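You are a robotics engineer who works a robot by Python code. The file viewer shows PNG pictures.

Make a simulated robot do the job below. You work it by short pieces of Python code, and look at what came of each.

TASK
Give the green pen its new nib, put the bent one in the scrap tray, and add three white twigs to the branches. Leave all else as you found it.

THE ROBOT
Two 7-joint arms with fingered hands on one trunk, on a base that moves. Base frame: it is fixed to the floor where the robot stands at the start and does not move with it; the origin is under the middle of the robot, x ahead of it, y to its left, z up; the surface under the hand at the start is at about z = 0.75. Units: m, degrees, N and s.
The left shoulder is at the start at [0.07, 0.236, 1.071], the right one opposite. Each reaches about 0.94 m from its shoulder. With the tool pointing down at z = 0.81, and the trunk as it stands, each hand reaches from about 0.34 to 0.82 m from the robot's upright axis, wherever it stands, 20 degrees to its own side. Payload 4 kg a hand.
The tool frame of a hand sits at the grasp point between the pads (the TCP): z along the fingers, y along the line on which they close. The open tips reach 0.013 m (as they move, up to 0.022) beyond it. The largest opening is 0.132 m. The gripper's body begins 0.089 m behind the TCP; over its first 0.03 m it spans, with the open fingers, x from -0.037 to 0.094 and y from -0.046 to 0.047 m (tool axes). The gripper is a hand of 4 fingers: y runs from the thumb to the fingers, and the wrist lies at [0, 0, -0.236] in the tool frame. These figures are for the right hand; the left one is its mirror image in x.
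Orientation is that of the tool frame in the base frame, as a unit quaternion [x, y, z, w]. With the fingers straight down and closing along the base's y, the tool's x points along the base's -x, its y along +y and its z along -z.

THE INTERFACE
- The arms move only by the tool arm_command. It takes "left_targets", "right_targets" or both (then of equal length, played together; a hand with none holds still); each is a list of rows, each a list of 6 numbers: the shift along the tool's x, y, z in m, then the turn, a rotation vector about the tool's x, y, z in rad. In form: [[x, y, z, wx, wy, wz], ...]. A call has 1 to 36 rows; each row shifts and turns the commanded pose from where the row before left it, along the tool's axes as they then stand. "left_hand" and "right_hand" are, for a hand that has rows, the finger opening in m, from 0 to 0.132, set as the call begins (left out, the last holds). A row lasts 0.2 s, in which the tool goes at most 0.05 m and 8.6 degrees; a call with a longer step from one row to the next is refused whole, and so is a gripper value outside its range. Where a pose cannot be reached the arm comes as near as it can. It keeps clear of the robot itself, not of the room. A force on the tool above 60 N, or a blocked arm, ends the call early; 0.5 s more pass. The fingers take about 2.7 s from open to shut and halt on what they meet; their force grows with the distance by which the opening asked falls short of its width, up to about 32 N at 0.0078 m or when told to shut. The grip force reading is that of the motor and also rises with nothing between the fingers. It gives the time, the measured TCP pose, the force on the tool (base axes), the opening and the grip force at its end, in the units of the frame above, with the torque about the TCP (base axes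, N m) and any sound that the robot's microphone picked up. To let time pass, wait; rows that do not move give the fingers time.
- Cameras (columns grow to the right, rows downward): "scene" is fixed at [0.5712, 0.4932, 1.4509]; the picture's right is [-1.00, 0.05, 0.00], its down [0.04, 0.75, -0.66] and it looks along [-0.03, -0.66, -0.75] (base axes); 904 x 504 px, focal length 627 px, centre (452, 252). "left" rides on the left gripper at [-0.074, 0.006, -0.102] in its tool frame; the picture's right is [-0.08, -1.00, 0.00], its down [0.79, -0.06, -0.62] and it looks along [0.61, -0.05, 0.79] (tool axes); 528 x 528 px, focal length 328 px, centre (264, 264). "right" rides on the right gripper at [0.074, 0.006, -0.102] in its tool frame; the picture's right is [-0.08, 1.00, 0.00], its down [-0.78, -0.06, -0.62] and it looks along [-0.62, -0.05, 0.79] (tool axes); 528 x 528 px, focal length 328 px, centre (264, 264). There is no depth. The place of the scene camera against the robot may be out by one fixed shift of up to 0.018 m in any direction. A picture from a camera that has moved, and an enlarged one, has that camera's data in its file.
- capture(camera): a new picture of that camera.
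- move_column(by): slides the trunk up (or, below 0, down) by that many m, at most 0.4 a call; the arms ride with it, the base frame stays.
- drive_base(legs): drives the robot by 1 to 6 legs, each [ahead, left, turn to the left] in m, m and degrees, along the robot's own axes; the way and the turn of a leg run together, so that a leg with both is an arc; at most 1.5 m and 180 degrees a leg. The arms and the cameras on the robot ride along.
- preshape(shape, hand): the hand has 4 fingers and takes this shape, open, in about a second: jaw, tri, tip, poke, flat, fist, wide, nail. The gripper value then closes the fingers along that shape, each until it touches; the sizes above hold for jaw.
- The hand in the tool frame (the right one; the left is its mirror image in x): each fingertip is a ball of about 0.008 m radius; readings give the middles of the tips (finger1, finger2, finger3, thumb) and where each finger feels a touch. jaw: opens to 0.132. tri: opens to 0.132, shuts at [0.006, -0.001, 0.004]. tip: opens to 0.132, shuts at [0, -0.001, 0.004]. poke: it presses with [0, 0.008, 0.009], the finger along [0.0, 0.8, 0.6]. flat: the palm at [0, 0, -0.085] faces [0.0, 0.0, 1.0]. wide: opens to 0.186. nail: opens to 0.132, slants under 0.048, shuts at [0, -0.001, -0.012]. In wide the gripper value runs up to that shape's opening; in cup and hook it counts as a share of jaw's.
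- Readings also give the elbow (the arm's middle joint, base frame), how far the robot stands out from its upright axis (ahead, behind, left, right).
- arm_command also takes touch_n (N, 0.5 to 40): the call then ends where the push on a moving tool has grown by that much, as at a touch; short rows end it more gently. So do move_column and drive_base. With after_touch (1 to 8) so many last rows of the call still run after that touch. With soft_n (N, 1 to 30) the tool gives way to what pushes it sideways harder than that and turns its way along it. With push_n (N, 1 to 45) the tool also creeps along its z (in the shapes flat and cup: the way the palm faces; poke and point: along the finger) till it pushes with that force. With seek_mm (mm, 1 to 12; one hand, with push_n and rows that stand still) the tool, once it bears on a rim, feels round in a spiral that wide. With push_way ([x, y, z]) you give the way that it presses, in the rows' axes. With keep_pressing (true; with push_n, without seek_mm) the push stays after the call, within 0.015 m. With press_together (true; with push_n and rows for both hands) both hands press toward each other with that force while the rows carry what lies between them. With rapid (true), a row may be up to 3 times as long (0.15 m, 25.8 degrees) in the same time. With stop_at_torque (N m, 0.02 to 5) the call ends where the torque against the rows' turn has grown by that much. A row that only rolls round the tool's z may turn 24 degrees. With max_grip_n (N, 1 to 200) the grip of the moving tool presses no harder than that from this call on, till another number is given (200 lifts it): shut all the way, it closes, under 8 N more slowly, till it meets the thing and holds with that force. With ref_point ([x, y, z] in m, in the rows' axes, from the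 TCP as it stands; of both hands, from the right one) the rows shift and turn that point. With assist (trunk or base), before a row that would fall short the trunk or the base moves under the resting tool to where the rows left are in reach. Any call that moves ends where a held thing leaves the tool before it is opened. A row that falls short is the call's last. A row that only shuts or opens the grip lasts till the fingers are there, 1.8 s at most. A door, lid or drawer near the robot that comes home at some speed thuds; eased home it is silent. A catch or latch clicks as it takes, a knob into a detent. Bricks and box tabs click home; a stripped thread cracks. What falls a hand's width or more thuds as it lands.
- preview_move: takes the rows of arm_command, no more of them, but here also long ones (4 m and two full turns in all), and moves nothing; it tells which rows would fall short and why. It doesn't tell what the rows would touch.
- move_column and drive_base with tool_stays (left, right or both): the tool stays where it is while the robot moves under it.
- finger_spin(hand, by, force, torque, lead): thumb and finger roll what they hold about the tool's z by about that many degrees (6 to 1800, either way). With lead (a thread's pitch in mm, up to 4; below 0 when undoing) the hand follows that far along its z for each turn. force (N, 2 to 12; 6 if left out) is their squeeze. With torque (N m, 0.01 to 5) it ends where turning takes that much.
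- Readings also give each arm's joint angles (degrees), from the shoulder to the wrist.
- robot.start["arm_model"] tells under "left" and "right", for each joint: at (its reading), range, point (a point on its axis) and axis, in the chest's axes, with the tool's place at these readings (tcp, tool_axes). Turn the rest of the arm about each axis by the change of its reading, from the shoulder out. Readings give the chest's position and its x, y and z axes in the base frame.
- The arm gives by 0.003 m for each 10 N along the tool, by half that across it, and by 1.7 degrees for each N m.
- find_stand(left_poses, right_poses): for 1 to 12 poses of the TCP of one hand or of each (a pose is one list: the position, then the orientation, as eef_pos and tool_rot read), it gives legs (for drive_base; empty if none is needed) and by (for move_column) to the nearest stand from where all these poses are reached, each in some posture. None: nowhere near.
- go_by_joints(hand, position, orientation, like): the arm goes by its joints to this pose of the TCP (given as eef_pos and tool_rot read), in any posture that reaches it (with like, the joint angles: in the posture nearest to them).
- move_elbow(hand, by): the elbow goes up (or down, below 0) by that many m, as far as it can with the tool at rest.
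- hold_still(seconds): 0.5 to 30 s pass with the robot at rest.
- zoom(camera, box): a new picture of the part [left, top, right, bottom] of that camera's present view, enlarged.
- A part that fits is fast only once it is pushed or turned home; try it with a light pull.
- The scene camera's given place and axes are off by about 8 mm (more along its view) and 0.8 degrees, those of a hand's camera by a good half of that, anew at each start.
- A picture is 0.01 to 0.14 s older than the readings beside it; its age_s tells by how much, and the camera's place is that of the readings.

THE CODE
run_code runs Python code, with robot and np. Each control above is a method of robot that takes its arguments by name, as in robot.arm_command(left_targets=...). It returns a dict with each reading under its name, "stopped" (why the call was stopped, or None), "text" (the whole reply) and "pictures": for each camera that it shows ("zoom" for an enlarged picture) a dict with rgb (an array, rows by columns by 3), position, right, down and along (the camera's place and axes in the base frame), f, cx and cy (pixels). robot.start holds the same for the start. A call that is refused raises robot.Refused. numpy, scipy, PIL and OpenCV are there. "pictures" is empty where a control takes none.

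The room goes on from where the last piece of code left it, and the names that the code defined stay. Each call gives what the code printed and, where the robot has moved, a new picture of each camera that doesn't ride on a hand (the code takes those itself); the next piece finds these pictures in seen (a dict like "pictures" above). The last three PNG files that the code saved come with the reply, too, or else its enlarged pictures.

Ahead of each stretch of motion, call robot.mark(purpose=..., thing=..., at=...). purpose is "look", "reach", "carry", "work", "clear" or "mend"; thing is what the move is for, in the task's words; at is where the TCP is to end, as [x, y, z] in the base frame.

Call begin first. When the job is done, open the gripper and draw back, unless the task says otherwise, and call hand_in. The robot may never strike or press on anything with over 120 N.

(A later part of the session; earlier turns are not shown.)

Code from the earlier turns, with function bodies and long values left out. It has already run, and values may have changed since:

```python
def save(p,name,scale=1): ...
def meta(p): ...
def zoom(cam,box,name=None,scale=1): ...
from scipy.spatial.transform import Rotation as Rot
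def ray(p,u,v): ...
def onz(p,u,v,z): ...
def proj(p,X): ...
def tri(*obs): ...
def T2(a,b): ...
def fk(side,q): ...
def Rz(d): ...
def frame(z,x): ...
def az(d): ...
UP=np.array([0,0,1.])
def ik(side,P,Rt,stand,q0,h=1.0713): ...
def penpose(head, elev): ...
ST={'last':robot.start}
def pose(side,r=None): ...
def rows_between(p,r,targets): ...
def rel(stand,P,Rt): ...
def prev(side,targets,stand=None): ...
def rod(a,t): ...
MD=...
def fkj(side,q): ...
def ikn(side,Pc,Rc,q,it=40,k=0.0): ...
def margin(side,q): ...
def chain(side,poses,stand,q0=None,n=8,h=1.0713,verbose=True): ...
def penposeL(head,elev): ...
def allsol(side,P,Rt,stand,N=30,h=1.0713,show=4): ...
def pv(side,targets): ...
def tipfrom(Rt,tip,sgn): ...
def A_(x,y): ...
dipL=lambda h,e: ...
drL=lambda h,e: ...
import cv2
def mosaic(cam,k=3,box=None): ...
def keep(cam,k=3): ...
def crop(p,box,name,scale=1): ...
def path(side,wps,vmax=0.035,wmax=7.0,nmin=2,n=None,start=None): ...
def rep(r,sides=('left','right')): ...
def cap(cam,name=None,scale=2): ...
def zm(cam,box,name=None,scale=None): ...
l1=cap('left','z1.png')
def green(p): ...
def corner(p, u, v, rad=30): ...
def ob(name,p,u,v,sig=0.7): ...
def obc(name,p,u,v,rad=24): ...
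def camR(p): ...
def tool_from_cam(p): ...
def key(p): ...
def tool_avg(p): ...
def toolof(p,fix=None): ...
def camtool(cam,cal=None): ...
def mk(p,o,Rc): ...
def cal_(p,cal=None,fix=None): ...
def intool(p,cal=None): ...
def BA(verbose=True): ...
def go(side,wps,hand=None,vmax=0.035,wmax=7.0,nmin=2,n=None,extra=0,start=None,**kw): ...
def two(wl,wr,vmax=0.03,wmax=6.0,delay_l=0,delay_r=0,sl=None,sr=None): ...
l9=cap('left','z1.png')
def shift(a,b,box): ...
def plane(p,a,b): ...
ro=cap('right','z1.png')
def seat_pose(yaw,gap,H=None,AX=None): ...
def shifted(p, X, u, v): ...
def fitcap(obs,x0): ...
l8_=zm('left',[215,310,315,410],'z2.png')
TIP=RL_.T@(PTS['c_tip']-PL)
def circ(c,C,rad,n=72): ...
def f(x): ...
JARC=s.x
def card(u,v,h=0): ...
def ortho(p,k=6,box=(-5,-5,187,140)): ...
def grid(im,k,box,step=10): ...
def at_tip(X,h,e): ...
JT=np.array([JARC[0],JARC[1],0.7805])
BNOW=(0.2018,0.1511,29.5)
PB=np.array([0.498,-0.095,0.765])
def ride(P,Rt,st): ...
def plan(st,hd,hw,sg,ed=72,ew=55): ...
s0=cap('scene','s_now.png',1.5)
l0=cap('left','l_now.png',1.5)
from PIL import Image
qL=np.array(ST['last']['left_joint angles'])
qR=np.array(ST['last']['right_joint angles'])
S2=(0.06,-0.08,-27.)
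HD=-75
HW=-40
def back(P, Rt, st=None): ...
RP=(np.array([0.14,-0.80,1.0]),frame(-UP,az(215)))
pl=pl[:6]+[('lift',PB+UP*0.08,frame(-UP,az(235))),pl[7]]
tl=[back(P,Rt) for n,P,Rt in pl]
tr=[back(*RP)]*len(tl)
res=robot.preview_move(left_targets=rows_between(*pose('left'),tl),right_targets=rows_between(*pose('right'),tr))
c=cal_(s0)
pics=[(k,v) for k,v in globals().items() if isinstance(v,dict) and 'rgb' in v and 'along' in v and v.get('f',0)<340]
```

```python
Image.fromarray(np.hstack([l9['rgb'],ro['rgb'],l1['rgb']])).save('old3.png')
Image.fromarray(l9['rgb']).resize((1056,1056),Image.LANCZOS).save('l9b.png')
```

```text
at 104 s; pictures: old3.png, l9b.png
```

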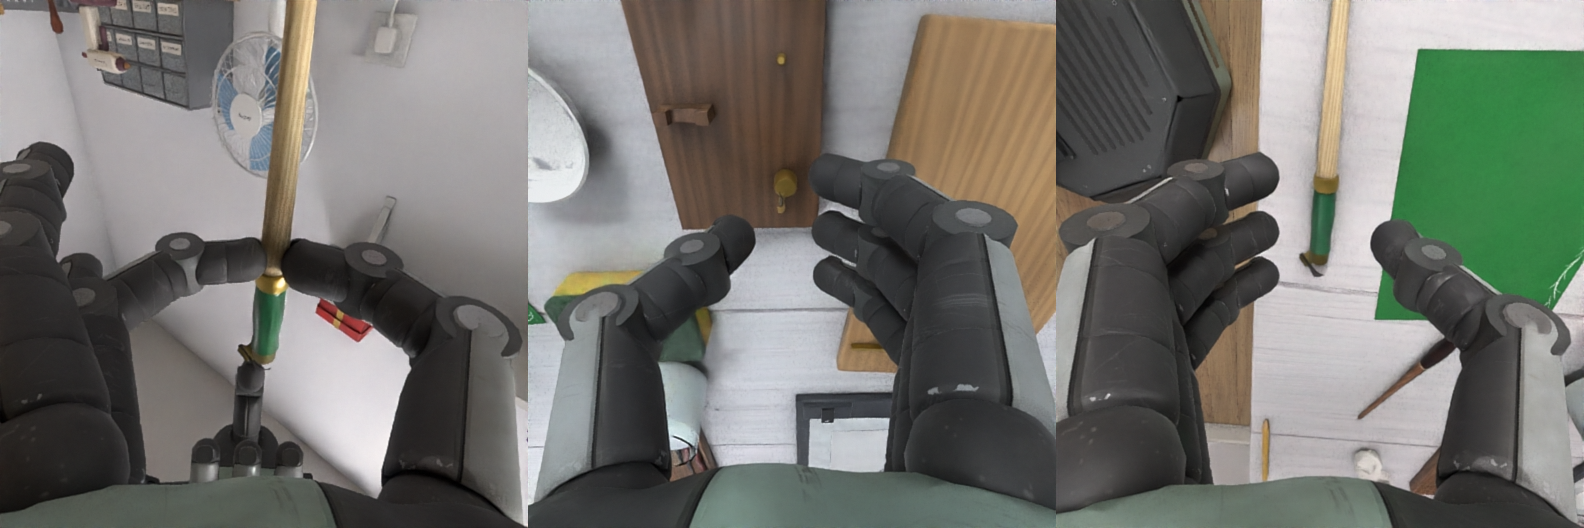

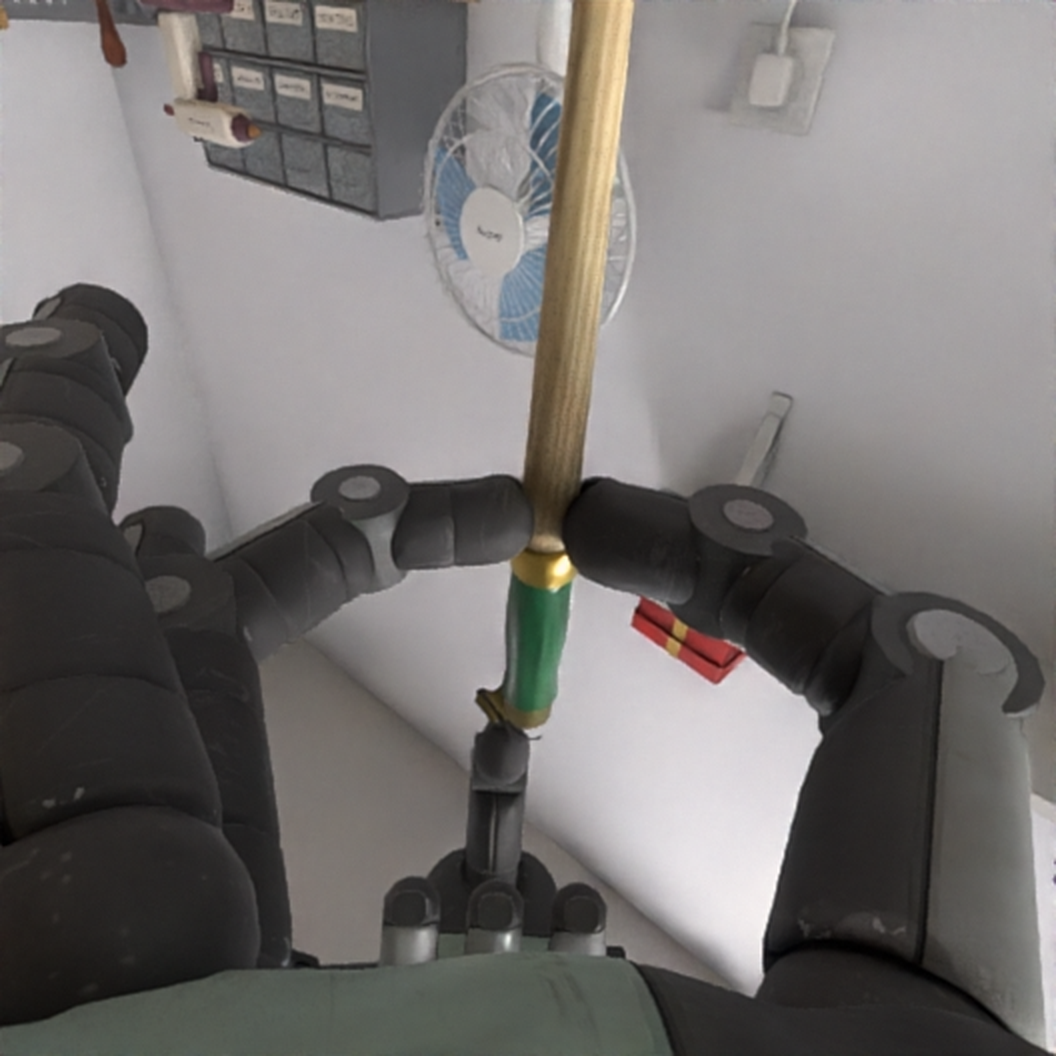

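```python
X,e=tri((cal_(s0),246/1.5,104/1.5),(cal_(l0),238/1.5,82/1.5));print('lever end',X,e)
X,e=tri((cal_(s0),303/1.5,120/1.5),(cal_(l0),178/1.5,22/1.5));print('lever',X,e)
PL,RL=toolof(l8_);PR,RR=pose('right')
Ph,Rh=back(*at_tip(JT*[1,1,0]+UP*0.875,HD,72))
zm_=RL[:,2]+Rh[:,2];zm_/=np.linalg.norm(zm_);Rm=frame(zm_,-np.cross(UP,zm_))
wl=[((PL+Ph)/2+UP*0.005,Rm),(Ph,Rh)]
Pp,Rp=back(*RP);Pp=Pp+UP*0.03
wr=[(PR+[0.03,-0.07,0.012],Rot.from_matrix(RR).as_matrix()@Rot.from_rotvec(0.3*Rot.from_matrix(RR.T@Rp).as_rotvec()).as_matrix()),(Pp,Rp)]
a,b=two(wl,wr,vmax=0.03,wmax=7.8,delay_l=2,sl=(PL,RL))
print(len(a),Ph,Pp)
def roll(p,r,rows):
    out=[]
    for w in rows:
        p=p+r@np.array(w[:3]);r=r@Rot.from_rotvec(w[3:]).as_matrix();out.append((p,r))
    return out
for (p,r),(q,s) in list(zip(roll(PL,RL,a),roll(PR,RR,b)))[::2]:
    print(np.round(p+r@TIP,3),np.round(p+r@[-0.096,0,0],3),np.round(q,3))
print(robot.preview_move(left_targets=a,right_targets=b)['text'])
```

```text
lever end [ 0.9664 -0.3284  0.9326] [0.0002, 0.0002]
lever [ 0.9316 -0.3556  0.8935] [0.0042, 0.0042]
28 [0.8855 0.1473 0.9562] [ 0.8464 -0.1796  1.03  ]
[0.709 0.01  1.001] [0.714 0.011 0.823] [0.709 0.007 1.034]
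[0.71  0.009 1.002] [0.718 0.017 0.823] [ 0.726 -0.036  1.043]
[0.715 0.002 1.002] [0.739 0.046 0.831] [ 0.752 -0.081  1.044]
[ 0.722 -0.005  0.998] [0.763 0.078 0.845] [ 0.784 -0.122  1.042]
[ 0.73  -0.01   0.988] [0.785 0.107 0.864] [ 0.823 -0.16   1.036]
[ 0.74  -0.01   0.975] [0.805 0.132 0.887] [ 0.846 -0.18   1.03 ]
[ 0.752 -0.006  0.958] [0.823 0.152 0.913] [ 0.846 -0.18   1.03 ]
[0.766 0.003 0.94 ] [0.838 0.166 0.941] [ 0.846 -0.18   1.03 ]
[0.779 0.018 0.922] [0.856 0.173 0.968] [ 0.846 -0.18   1.03 ]
[0.794 0.038 0.905] [0.871 0.174 0.993] [ 0.846 -0.18   1.03 ]
[0.81  0.063 0.891] [0.884 0.17  1.014] [ 0.846 -0.18   1.03 ]
[0.828 0.091 0.881] [0.895 0.162 1.031] [ 0.846 -0.18   1.03 ]
[0.847 0.122 0.875] [0.905 0.151 1.042] [ 0.846 -0.18   1.03 ]
[0.865 0.15  0.875] [0.912 0.14  1.047] [ 0.846 -0.18   1.03 ]
every row is in reach
left fingertips at the last pose, as now bent (base frame): [[0.898, 0.152, 0.978], [0.891, 0.155, 0.956], [0.885, 0.157, 0.934], [0.882, 0.134, 0.956]]
right fingertips at the last pose, as now bent (base frame): [[0.746, -0.204, 1.043], [0.823, -0.179, 1.041], [0.749, -0.158, 1.038], [0.875, -0.177, 1.044]]
at 104 s; pictures: scene
```

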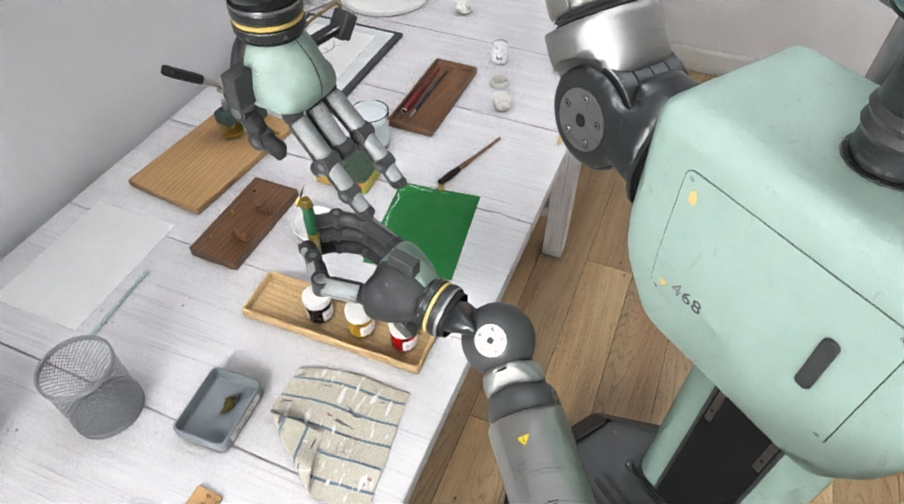

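```python
robot.mark(purpose='carry',thing='green pen, nib down, to the white ink',at=[float(x) for x in Ph])
r=rep(robot.arm_command(left_targets=a,right_targets=b))
l10=zm('left',[215,310,315,410],'tip10.png')
print(proj(intool(l10),TIP)*2)
print(r['left_touch'])
```

```text
t 110.0 stopped: None
  left eef_pos=[0.8848, 0.1499, 0.9557] tool_rot=[0.129, 0.798, -0.091, 0.581] wrist_force=[0.3, -0.6, -0.4] torque=[0.02, -0.01, 0.0] finger_gap=0.0073 finger_force=14.0 joint angles=[116.3, -11.7, -118.4, 87.5, -13.9, -32.4, -129.8]
  right eef_pos=[0.8484, -0.1779, 1.0294] tool_rot=[0.718, -0.697, 0.0, 0.0] wrist_force=[0.0, 0.0, -0.8] torque=[-0.01, 0.01, -0.02] finger_gap=0.0344 finger_force=0.1 joint angles=[-6.9, 144.3, -15.2, 85.0, -69.2, 55.7, -60.3]
   {'left_touch': [[-0.0233, 0.0035, 0.0029], [-0.0002, 0.0045, 0.003], [0.0232, 0.0045, 0.0051], [0.0008, -0.0068, 0.0025]], "left joints allow a turn about the tool's z of": [30.0, -210.0], "right joints allow a turn about the tool's z of": [240.0, -110.0], 'robot x, y, heading': [0.2018, 0.151, 29.5]}
[401.0508 497.5073]
[[-0.0233, 0.0035, 0.0029], [-0.0002, 0.0045, 0.003], [0.0232, 0.0045, 0.0051], [0.0008, -0.0068, 0.0025]]
at 110 s; pictures: scene, tip10.png
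```

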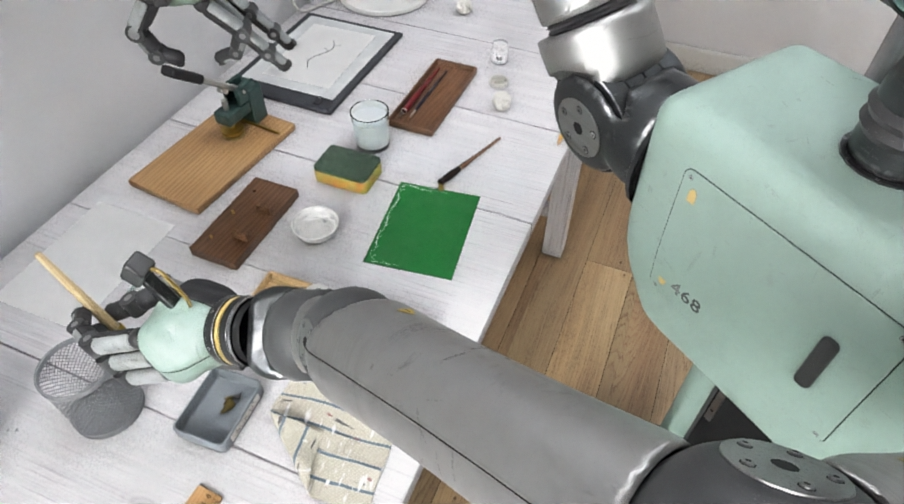

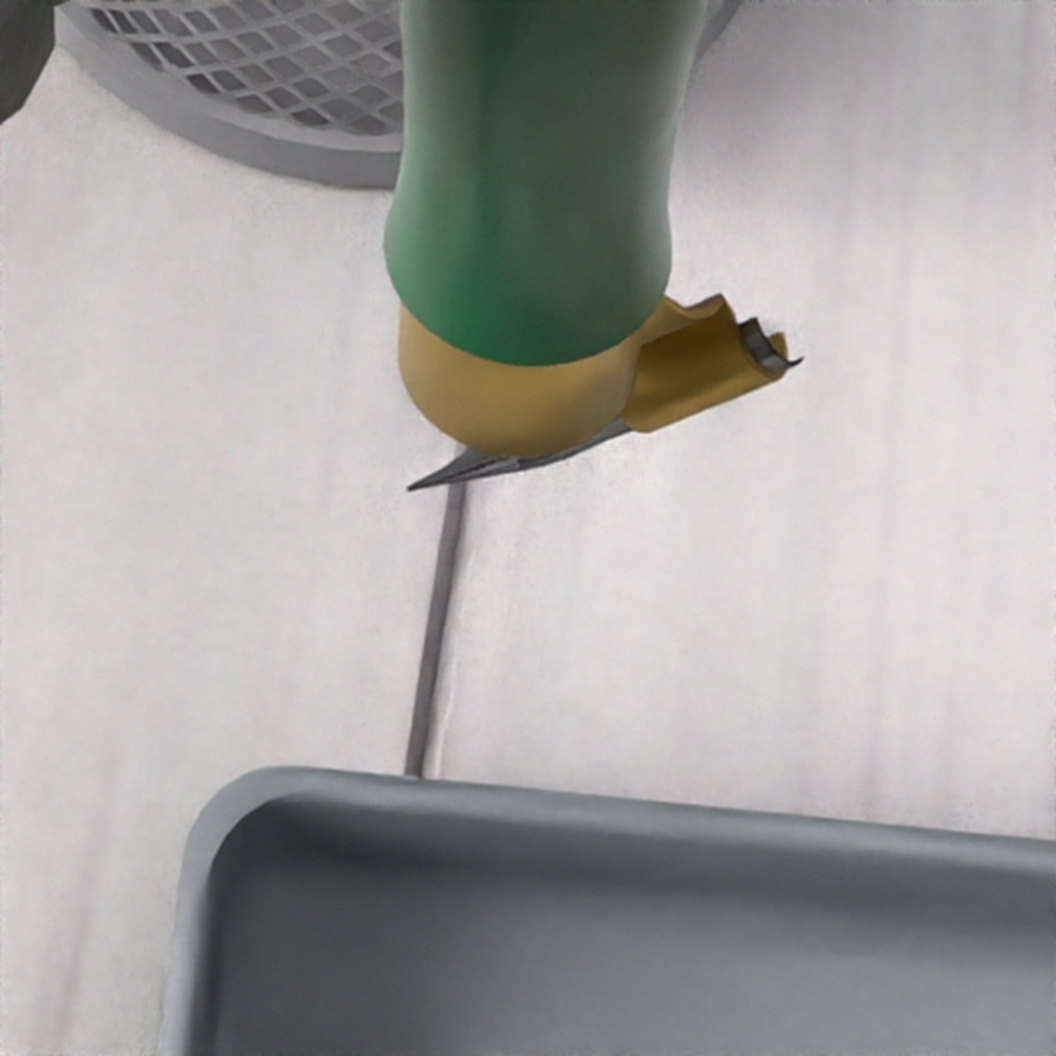

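```python
cardB=zm('scene',[350,170,550,285],None)
box=(-5,-5,187,140)
Image.fromarray(grid(ortho(cardB,7,box),7,box)).save('cardB_o.png')
cardB2=zm('scene',[340,178,490,268],None)
box2=(-5,-5,187,45)
Image.fromarray(grid(ortho(cardB2,8,box2),8,box2)).save('cardB2_o.png')
sk=zm('scene',[235,10,410,115],'sketch.png')
```

```text
at 110 s; pictures: cardB_o.png, cardB2_o.png, sketch.png
```

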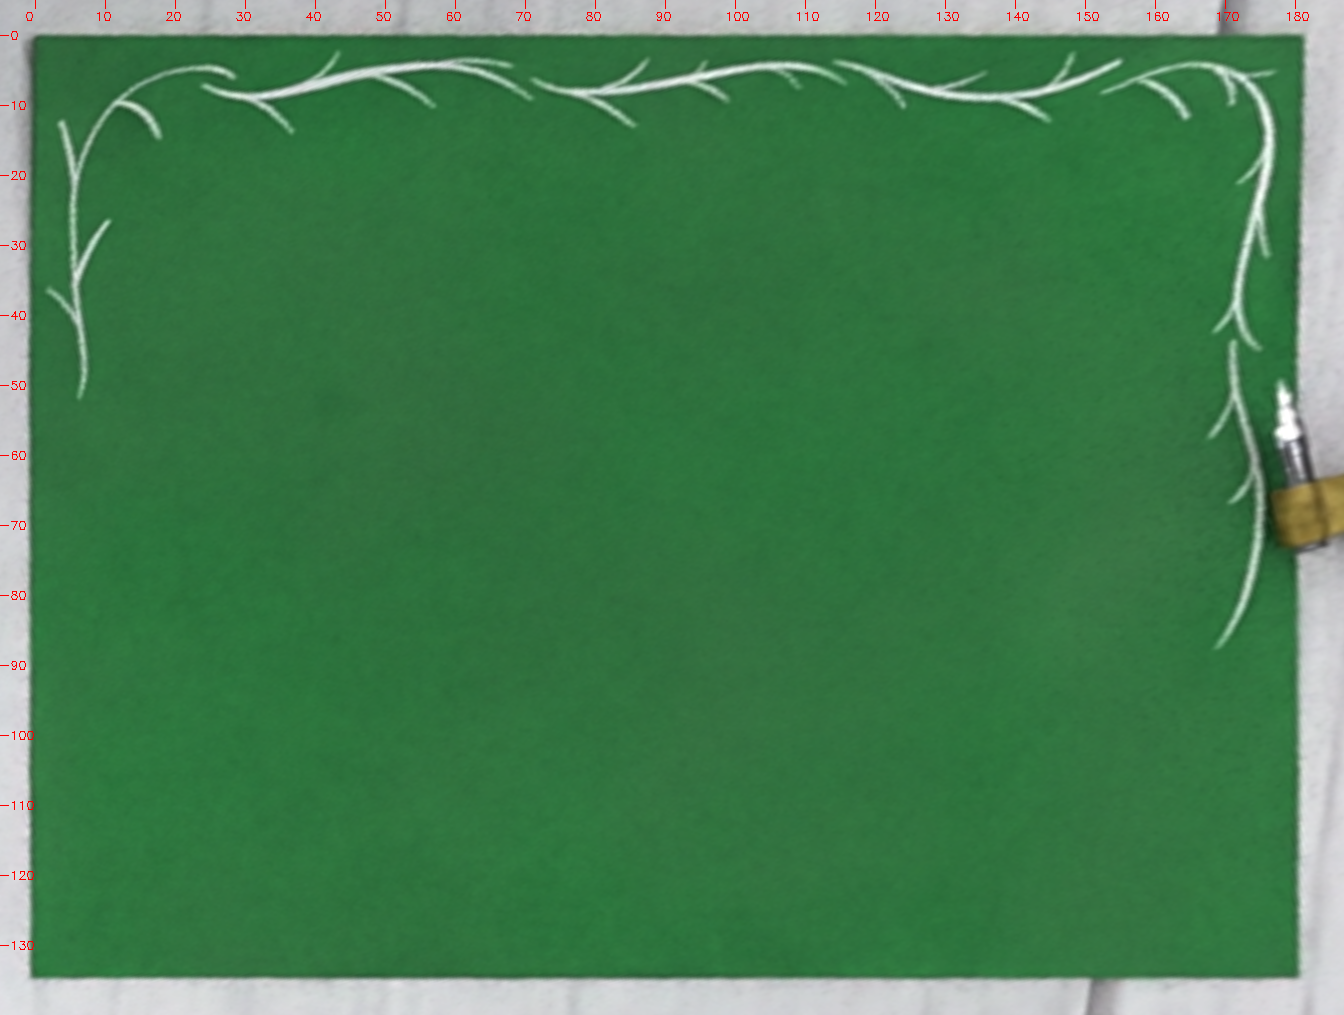

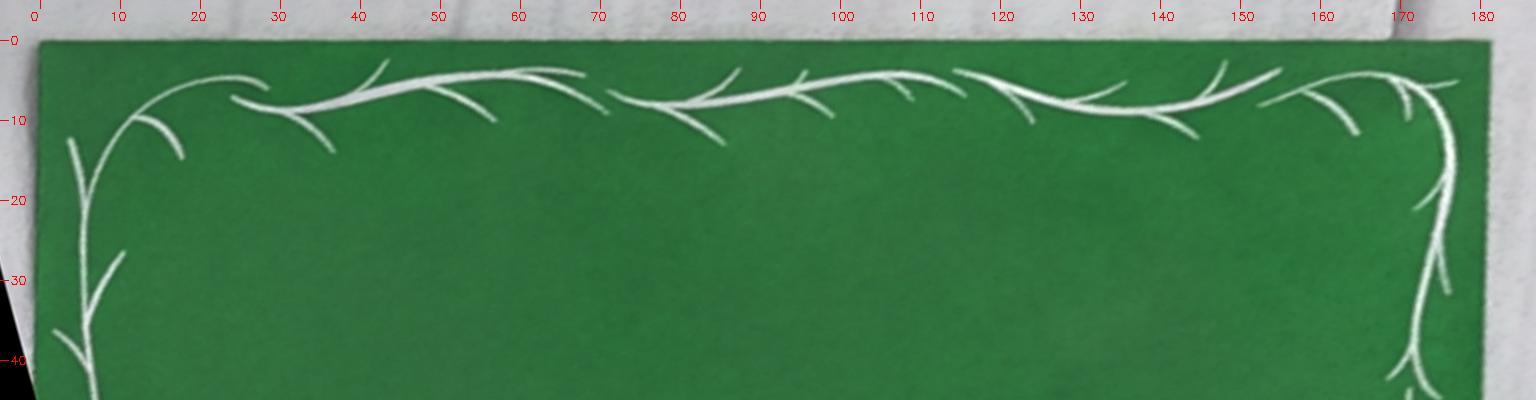

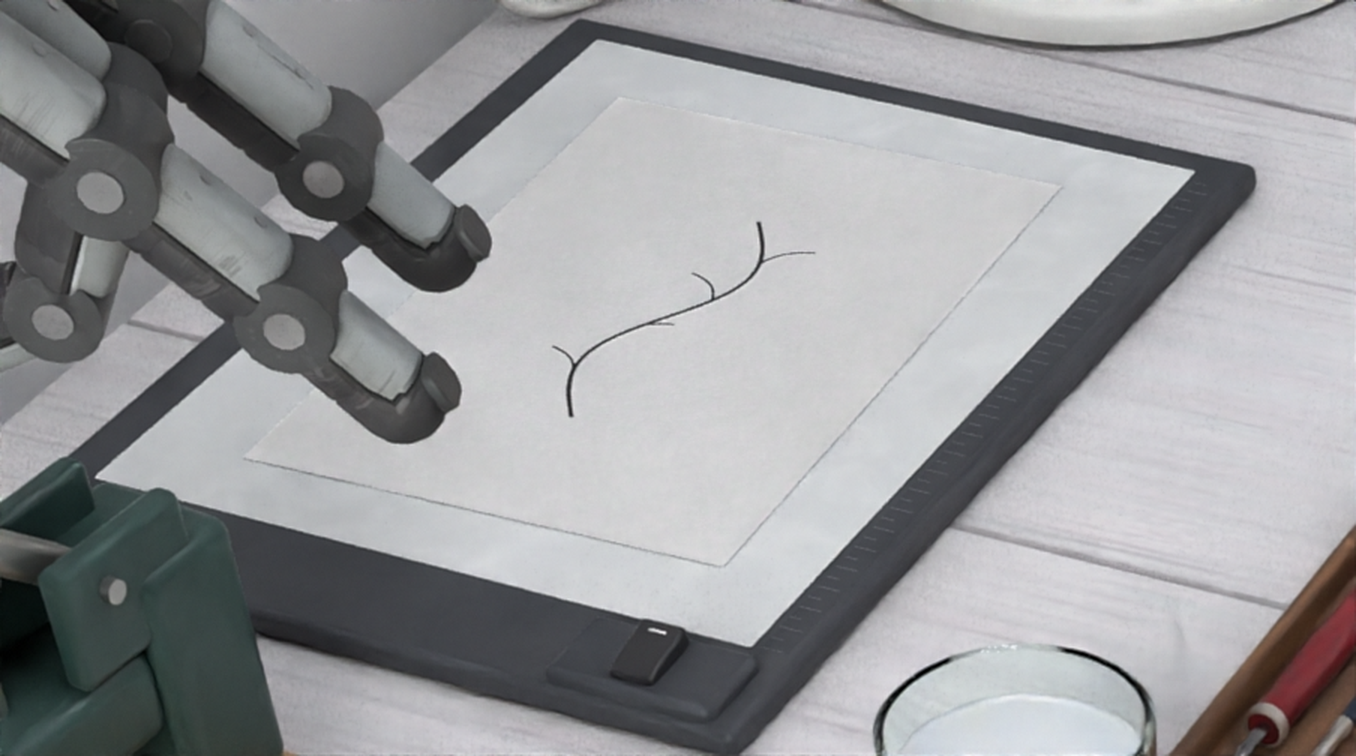

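```python
th=np.radians(S2[2]-BNOW[2]);d=Rz(-BNOW[2])@np.array([S2[0]-BNOW[0],S2[1]-BNOW[1],0]);v=Rz(-np.degrees(th)/2)@d/(np.sin(th/2)/(th/2))
print(v,np.degrees(th))
robot.mark(purpose='carry',thing='green pen to the white ink jar',at=[float(x) for x in at_tip(JT*[1,1,0]+UP*0.875,HD,72)[0]])
r=rep(robot.drive_base(legs=[[float(v[0]),float(v[1]),float(np.degrees(th))]]))
BNOW=tuple(r['robot x, y, heading'])
l11=cap('left','l11.png',1.5);r11=cap('right','r11.png',1.5)
```

```text
[-0.1529 -0.2375  0.    ] -56.5
t 113.3 stopped: None
  left eef_pos=[0.4249, -0.6666, 0.9574] tool_rot=[0.499, 0.637, -0.362, 0.463] wrist_force=[-0.4, -0.1, -0.1] torque=[-0.02, -0.04, 0.0] finger_gap=0.0067 finger_force=14.1 joint angles=[116.2, -11.8, -118.4, 87.5, -13.8, -32.5, -129.8]
  right eef_pos=[0.1274, -0.8104, 1.0287] tool_rot=[-0.291, 0.957, 0.0, 0.002] wrist_force=[0.1, 0.5, -0.4] torque=[0.0, 0.01, 0.04] finger_gap=0.0344 finger_force=0.1 joint angles=[-6.9, 144.3, -15.2, 84.9, -69.2, 55.7, -60.3]
   {'left_touch': [[-0.0234, 0.0023, 0.0019], [0.0, 0.0036, 0.0039], [0.0229, 0.0038, 0.0052], [-0.0006, -0.007, 0.0032]], 'robot x, y, heading': [0.0581, -0.0848, -28.2]}
at 113 s; pictures: scene, l11.png, r11.png
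```

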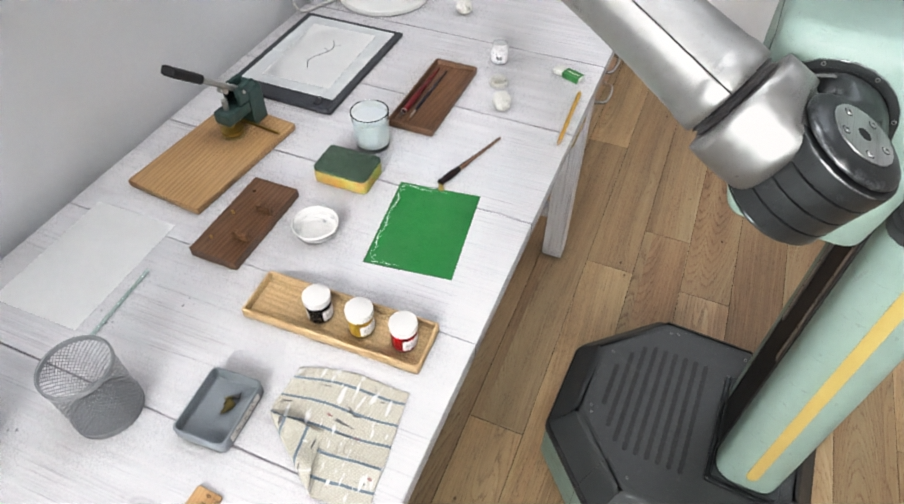

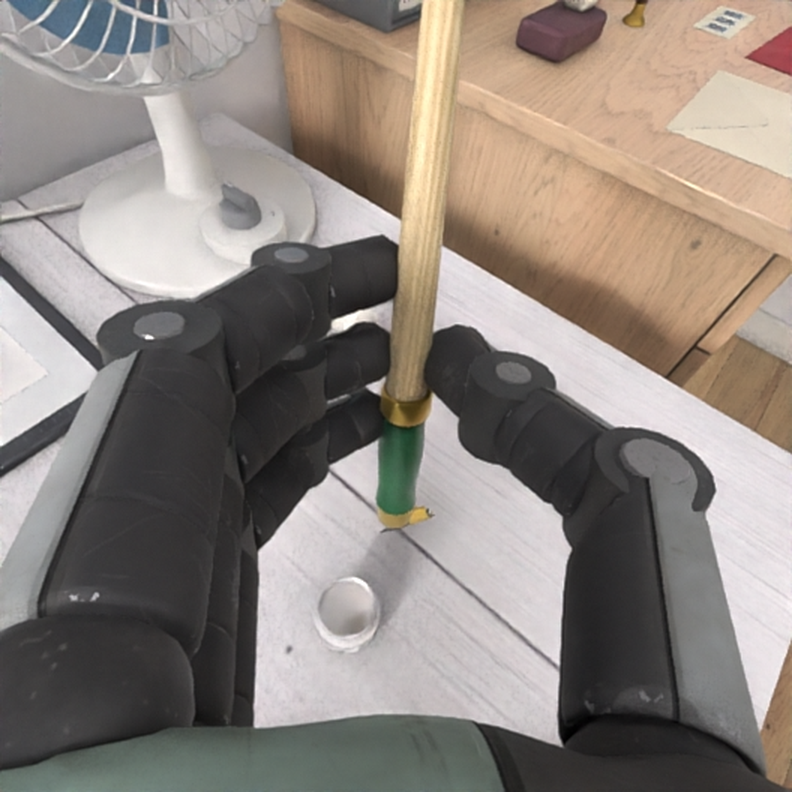

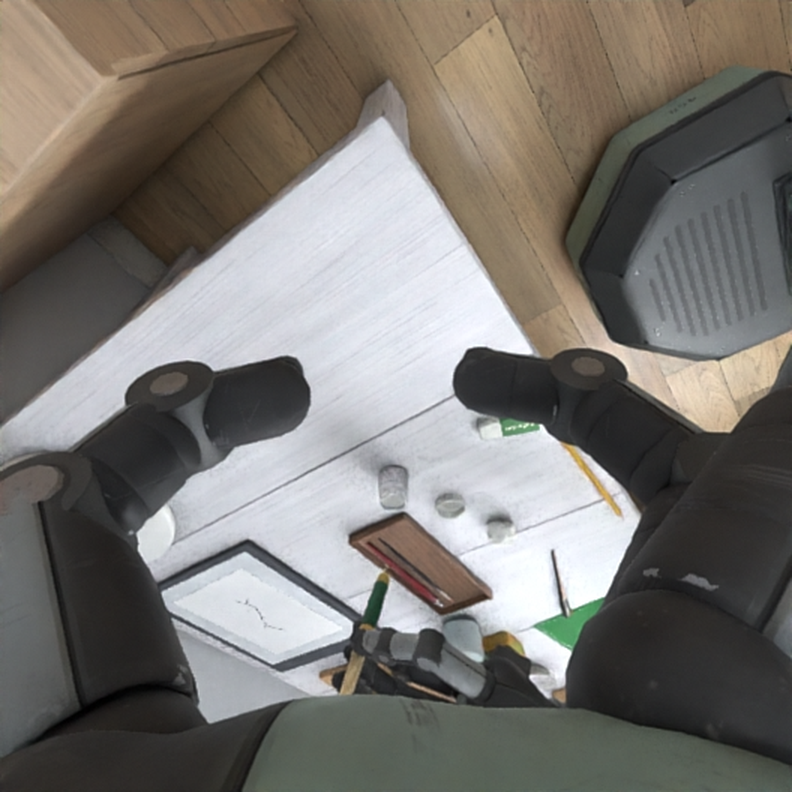

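```python
l11z=zm('left',[190,320,310,440],'l11z.png')
r11z=zm('right',[210,295,310,395],'r11z.png')
def circ(c,rad,z,n=48): return [np.array([c[0]+rad*np.cos(t),c[1]+rad*np.sin(t),z]) for t in np.linspace(0,2*np.pi,n,endpoint=False)]
def over(p,pts,name,scale=2,col=(255,0,0)):
    im=cv2.resize(p['rgb'],None,fx=scale,fy=scale,interpolation=cv2.INTER_CUBIC);c=cal_(p)
    for X in pts: cv2.circle(im,tuple(int(round(x)) for x in proj(c,X)*scale),1,col,-1)
    Image.fromarray(im).save(name)
PL,RL=toolof(l11z);tipw=PL+RL@TIP;print(tipw)
pts=circ(JARC,0.0149,0.7925)+[tipw]
over(l11z,pts,'l11z.png');over(r11z,pts,'r11z.png')
```

```text
[ 0.4228 -0.6487  0.8753]
at 113 s; pictures: l11z.png, r11z.png
```

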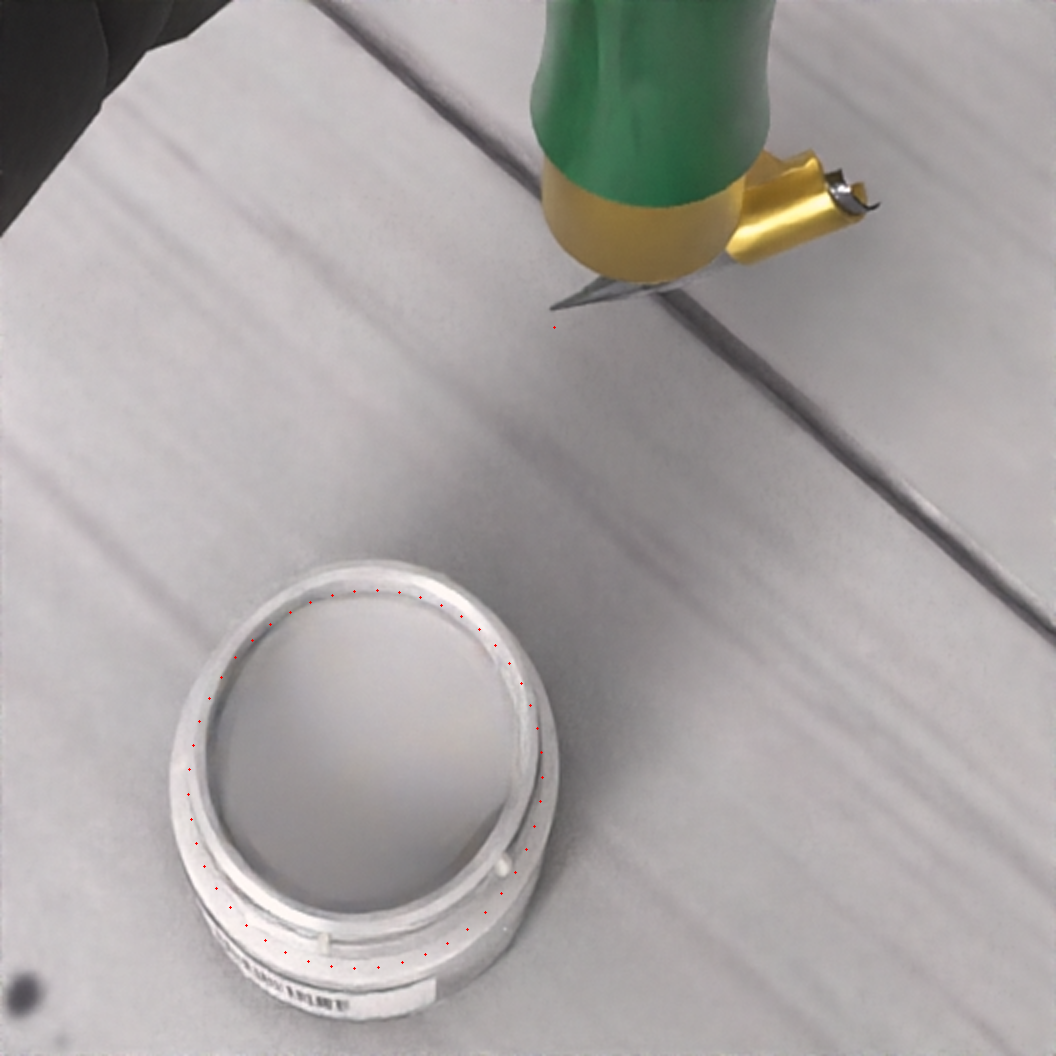

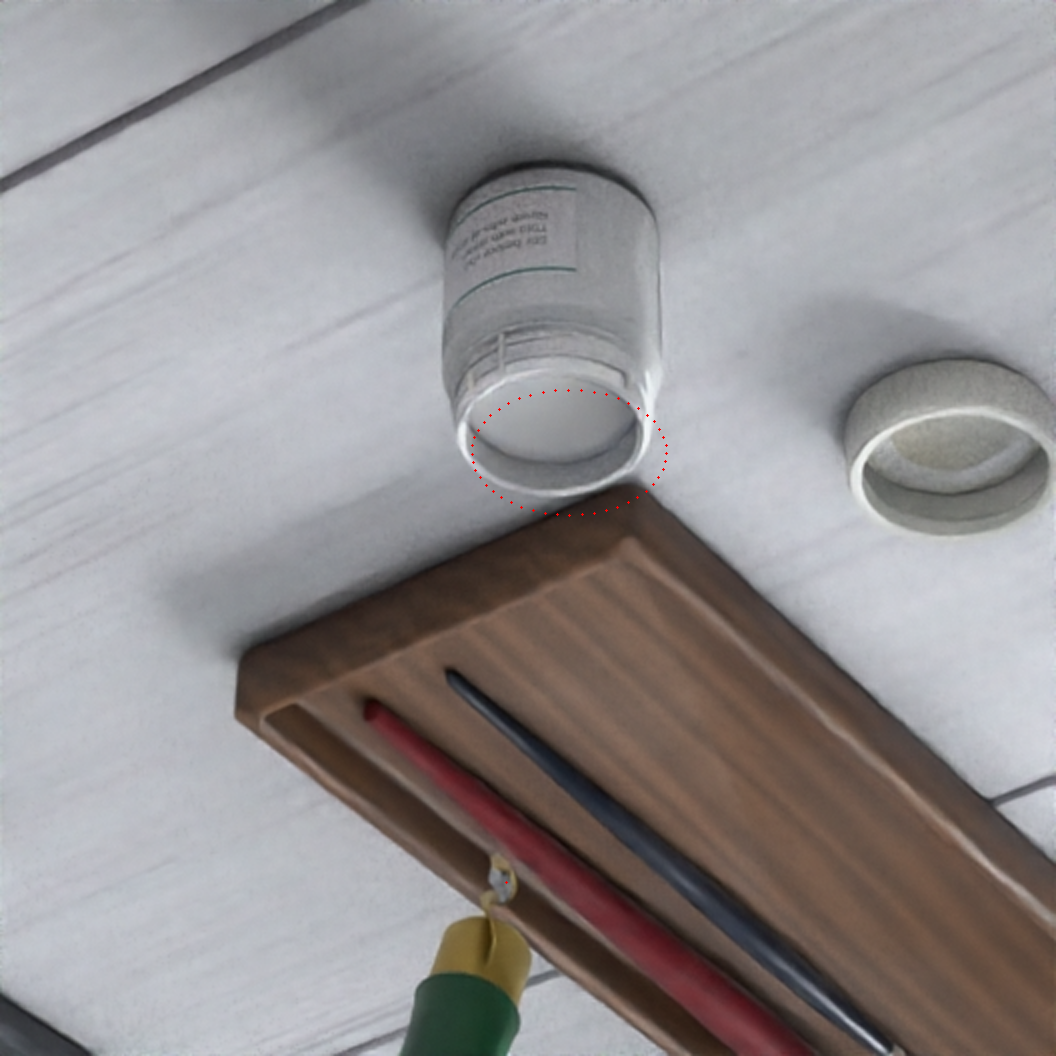

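```python
cl,cr=cal_(l11z),cal_(r11z)
X,e=tri((cl,367/2,747/2),(cr,555/2,432/2));print('rim',X,e)
js=zm('scene',[470,25,530,80],None);cs=cal_(js)
print('left on z',onz(cl,367/2,747/2,0.7925),onz(cr,555/2,432/2,0.7925))
over(js,circ(X,0.0149,X[2])+circ(X,0.0173,0.7502),'js.png',1.5)
o,d=ray(intool(l11z),550/2,310/2);t=(0.0828-o[0])/d[0];print('tip at same x',o+t*d, 'closest',o+d*((TIP-o)@d)/(d@d))
for nm,uv in [('flange end',(878,205)),('flange front',(745,262)),('flange top',(812,152))]:
    o,d=ray(intool(l11z),uv[0]/2,uv[1]/2);print(nm,[np.round(o+d*(z-o[2])/d[2],4) for z in (0.0,0.003)])
rz=zm('right',[232,352,282,402],'r11n.png')
```

```text
rim [ 0.4325 -0.6365  0.7889] [0.0002, 0.0002]
left on z [ 0.4324 -0.636   0.7925] [ 0.4285 -0.6385  0.7925]
tip at same x [0.0828 0.0027 0.0091] closest [0.0822 0.0027 0.0086]
flange end [array([ 0.0594, -0.015 ,  0.    ]), array([ 0.0632, -0.0156,  0.003 ])]
flange front [array([ 0.0651, -0.008 ,  0.    ]), array([ 0.069 , -0.0084,  0.003 ])]
flange top [array([ 0.0551, -0.0108,  0.    ]), array([ 0.0587, -0.0113,  0.003 ])]
at 113 s; pictures: js.png, r11n.png
```

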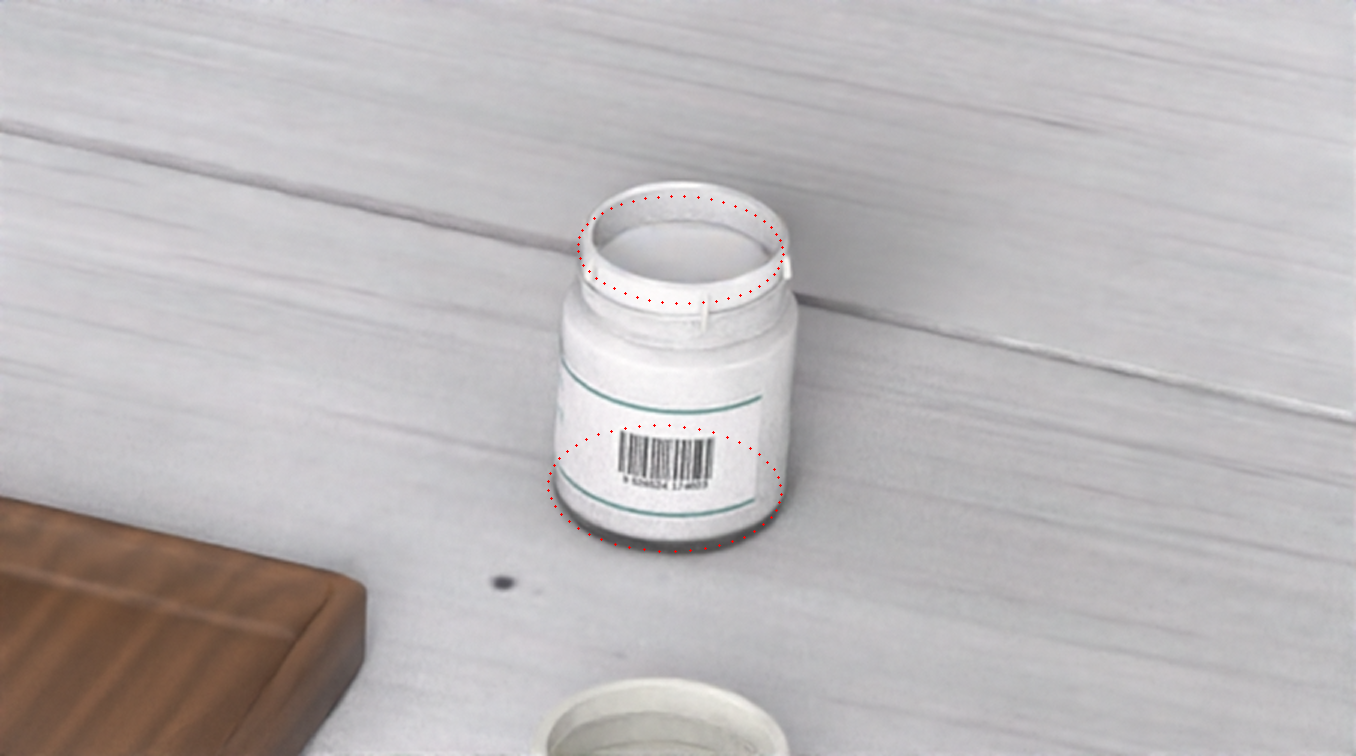

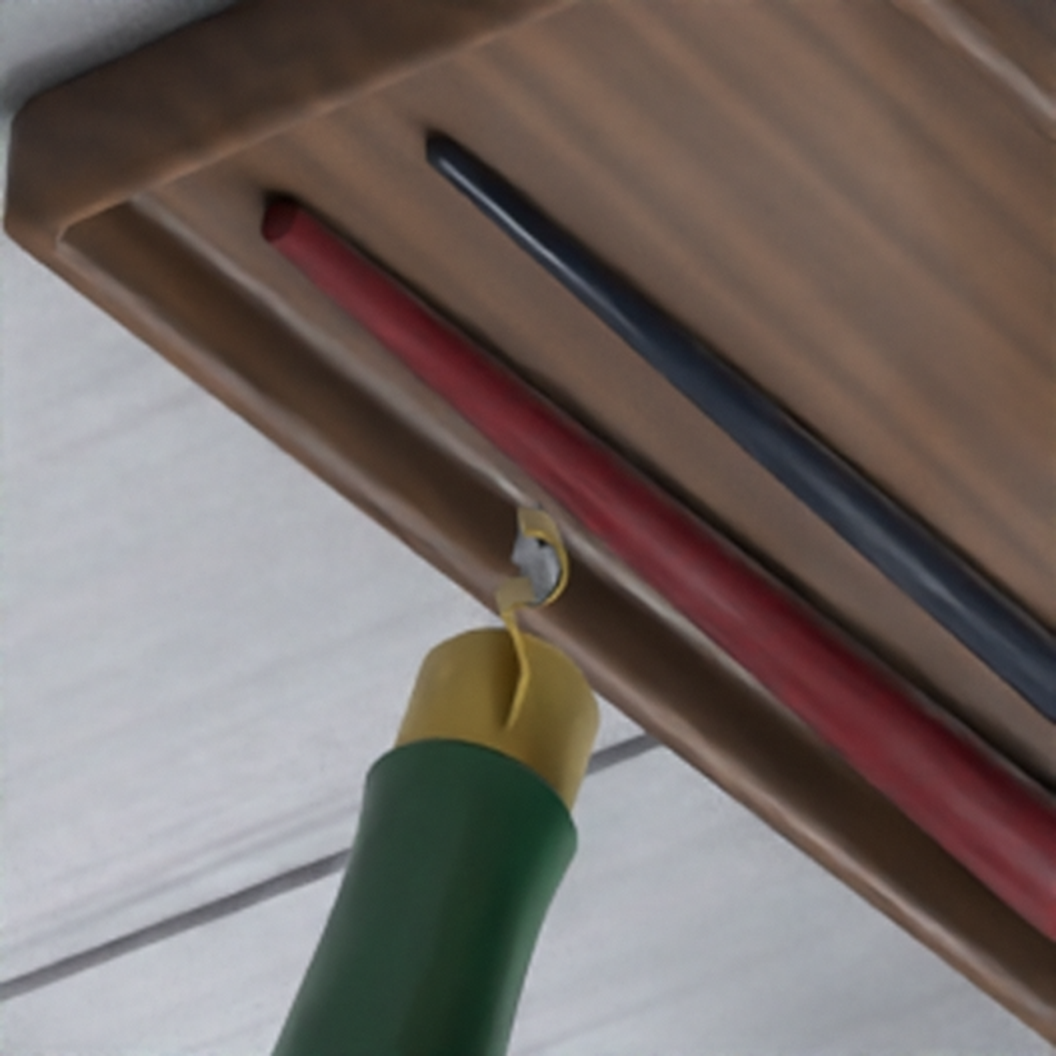

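```python
TIP=np.array([0.0826,0.0027,0.0089])
JC=np.array([0.4324,-0.6362,0.791])
RD=penposeL(-76,72)@Rot.from_rotvec([0,0,np.radians(-17)]).as_matrix()
def tipat(X,Rt): return np.array(X)-Rt@TIP,Rt
JD=JC*[1,1,0]+az(14)*0.0025+az(104)*0.0015
for nm,x in [('flange end',(0.073,-0.0165,0.005)),('flange end2',(0.061,-0.0165,0.002)),('cap',(0.069,-0.001,0.003))]:
    w=JD+UP*0.779+RD@(np.array(x)-TIP);print(nm,np.round(w-JC,4),round(np.linalg.norm((w-JC)[:2]),4))
W=tipat(JD+UP*0.803,RD)
robot.mark(purpose='work',thing='dip the nib in the white ink',at=[float(x) for x in tipat(JD+UP*0.779,RD)[0]])
r=go('left',[tipat(JD+UP*0.83,RD),W],vmax=0.018,wmax=5,start=toolof(l11z))
l12=zm('left',[200,300,320,420],None);r12=zm('right',[225,310,295,380],None)
PL,RL=toolof(l12);tipw=PL+RL@TIP;print(tipw,tipw-(JD+UP*0.803))
pts=circ(JC,0.0149,JC[2])+[tipw,tipw*[1,1,0]+UP*JC[2]]
over(l12,pts,'l12.png');over(r12,pts,'r12.png')
```

```text
flange end [-0.0128 -0.0025  0.0033] 0.0131
flange end2 [-0.0092 -0.0024  0.0151] 0.0095
cap [0.0022 0.0034 0.0032] 0.004
t 115.4 stopped: None
  left eef_pos=[0.4607, -0.6458, 0.8801] tool_rot=[0.399, 0.703, -0.426, 0.406] wrist_force=[0.6, -0.2, 0.0] torque=[-0.03, 0.02, 0.0] finger_gap=0.0067 finger_force=13.8 joint angles=[105.1, -7.1, -122.9, 87.6, -3.0, -36.0, -126.6]
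   {'left_touch': [[-0.0233, 0.0035, 0.0034], [0.0, 0.0038, 0.004], [0.0228, 0.0044, 0.0049], [-0.0003, -0.007, 0.0035]], "left joints allow a turn about the tool's z of": [50.0, -220.0], 'robot x, y, heading': [0.0581, -0.0848, -28.2]}
[ 0.4356 -0.6352  0.8012] [ 0.0012 -0.001  -0.0018]
at 115 s; pictures: scene, l12.png, r12.png
```

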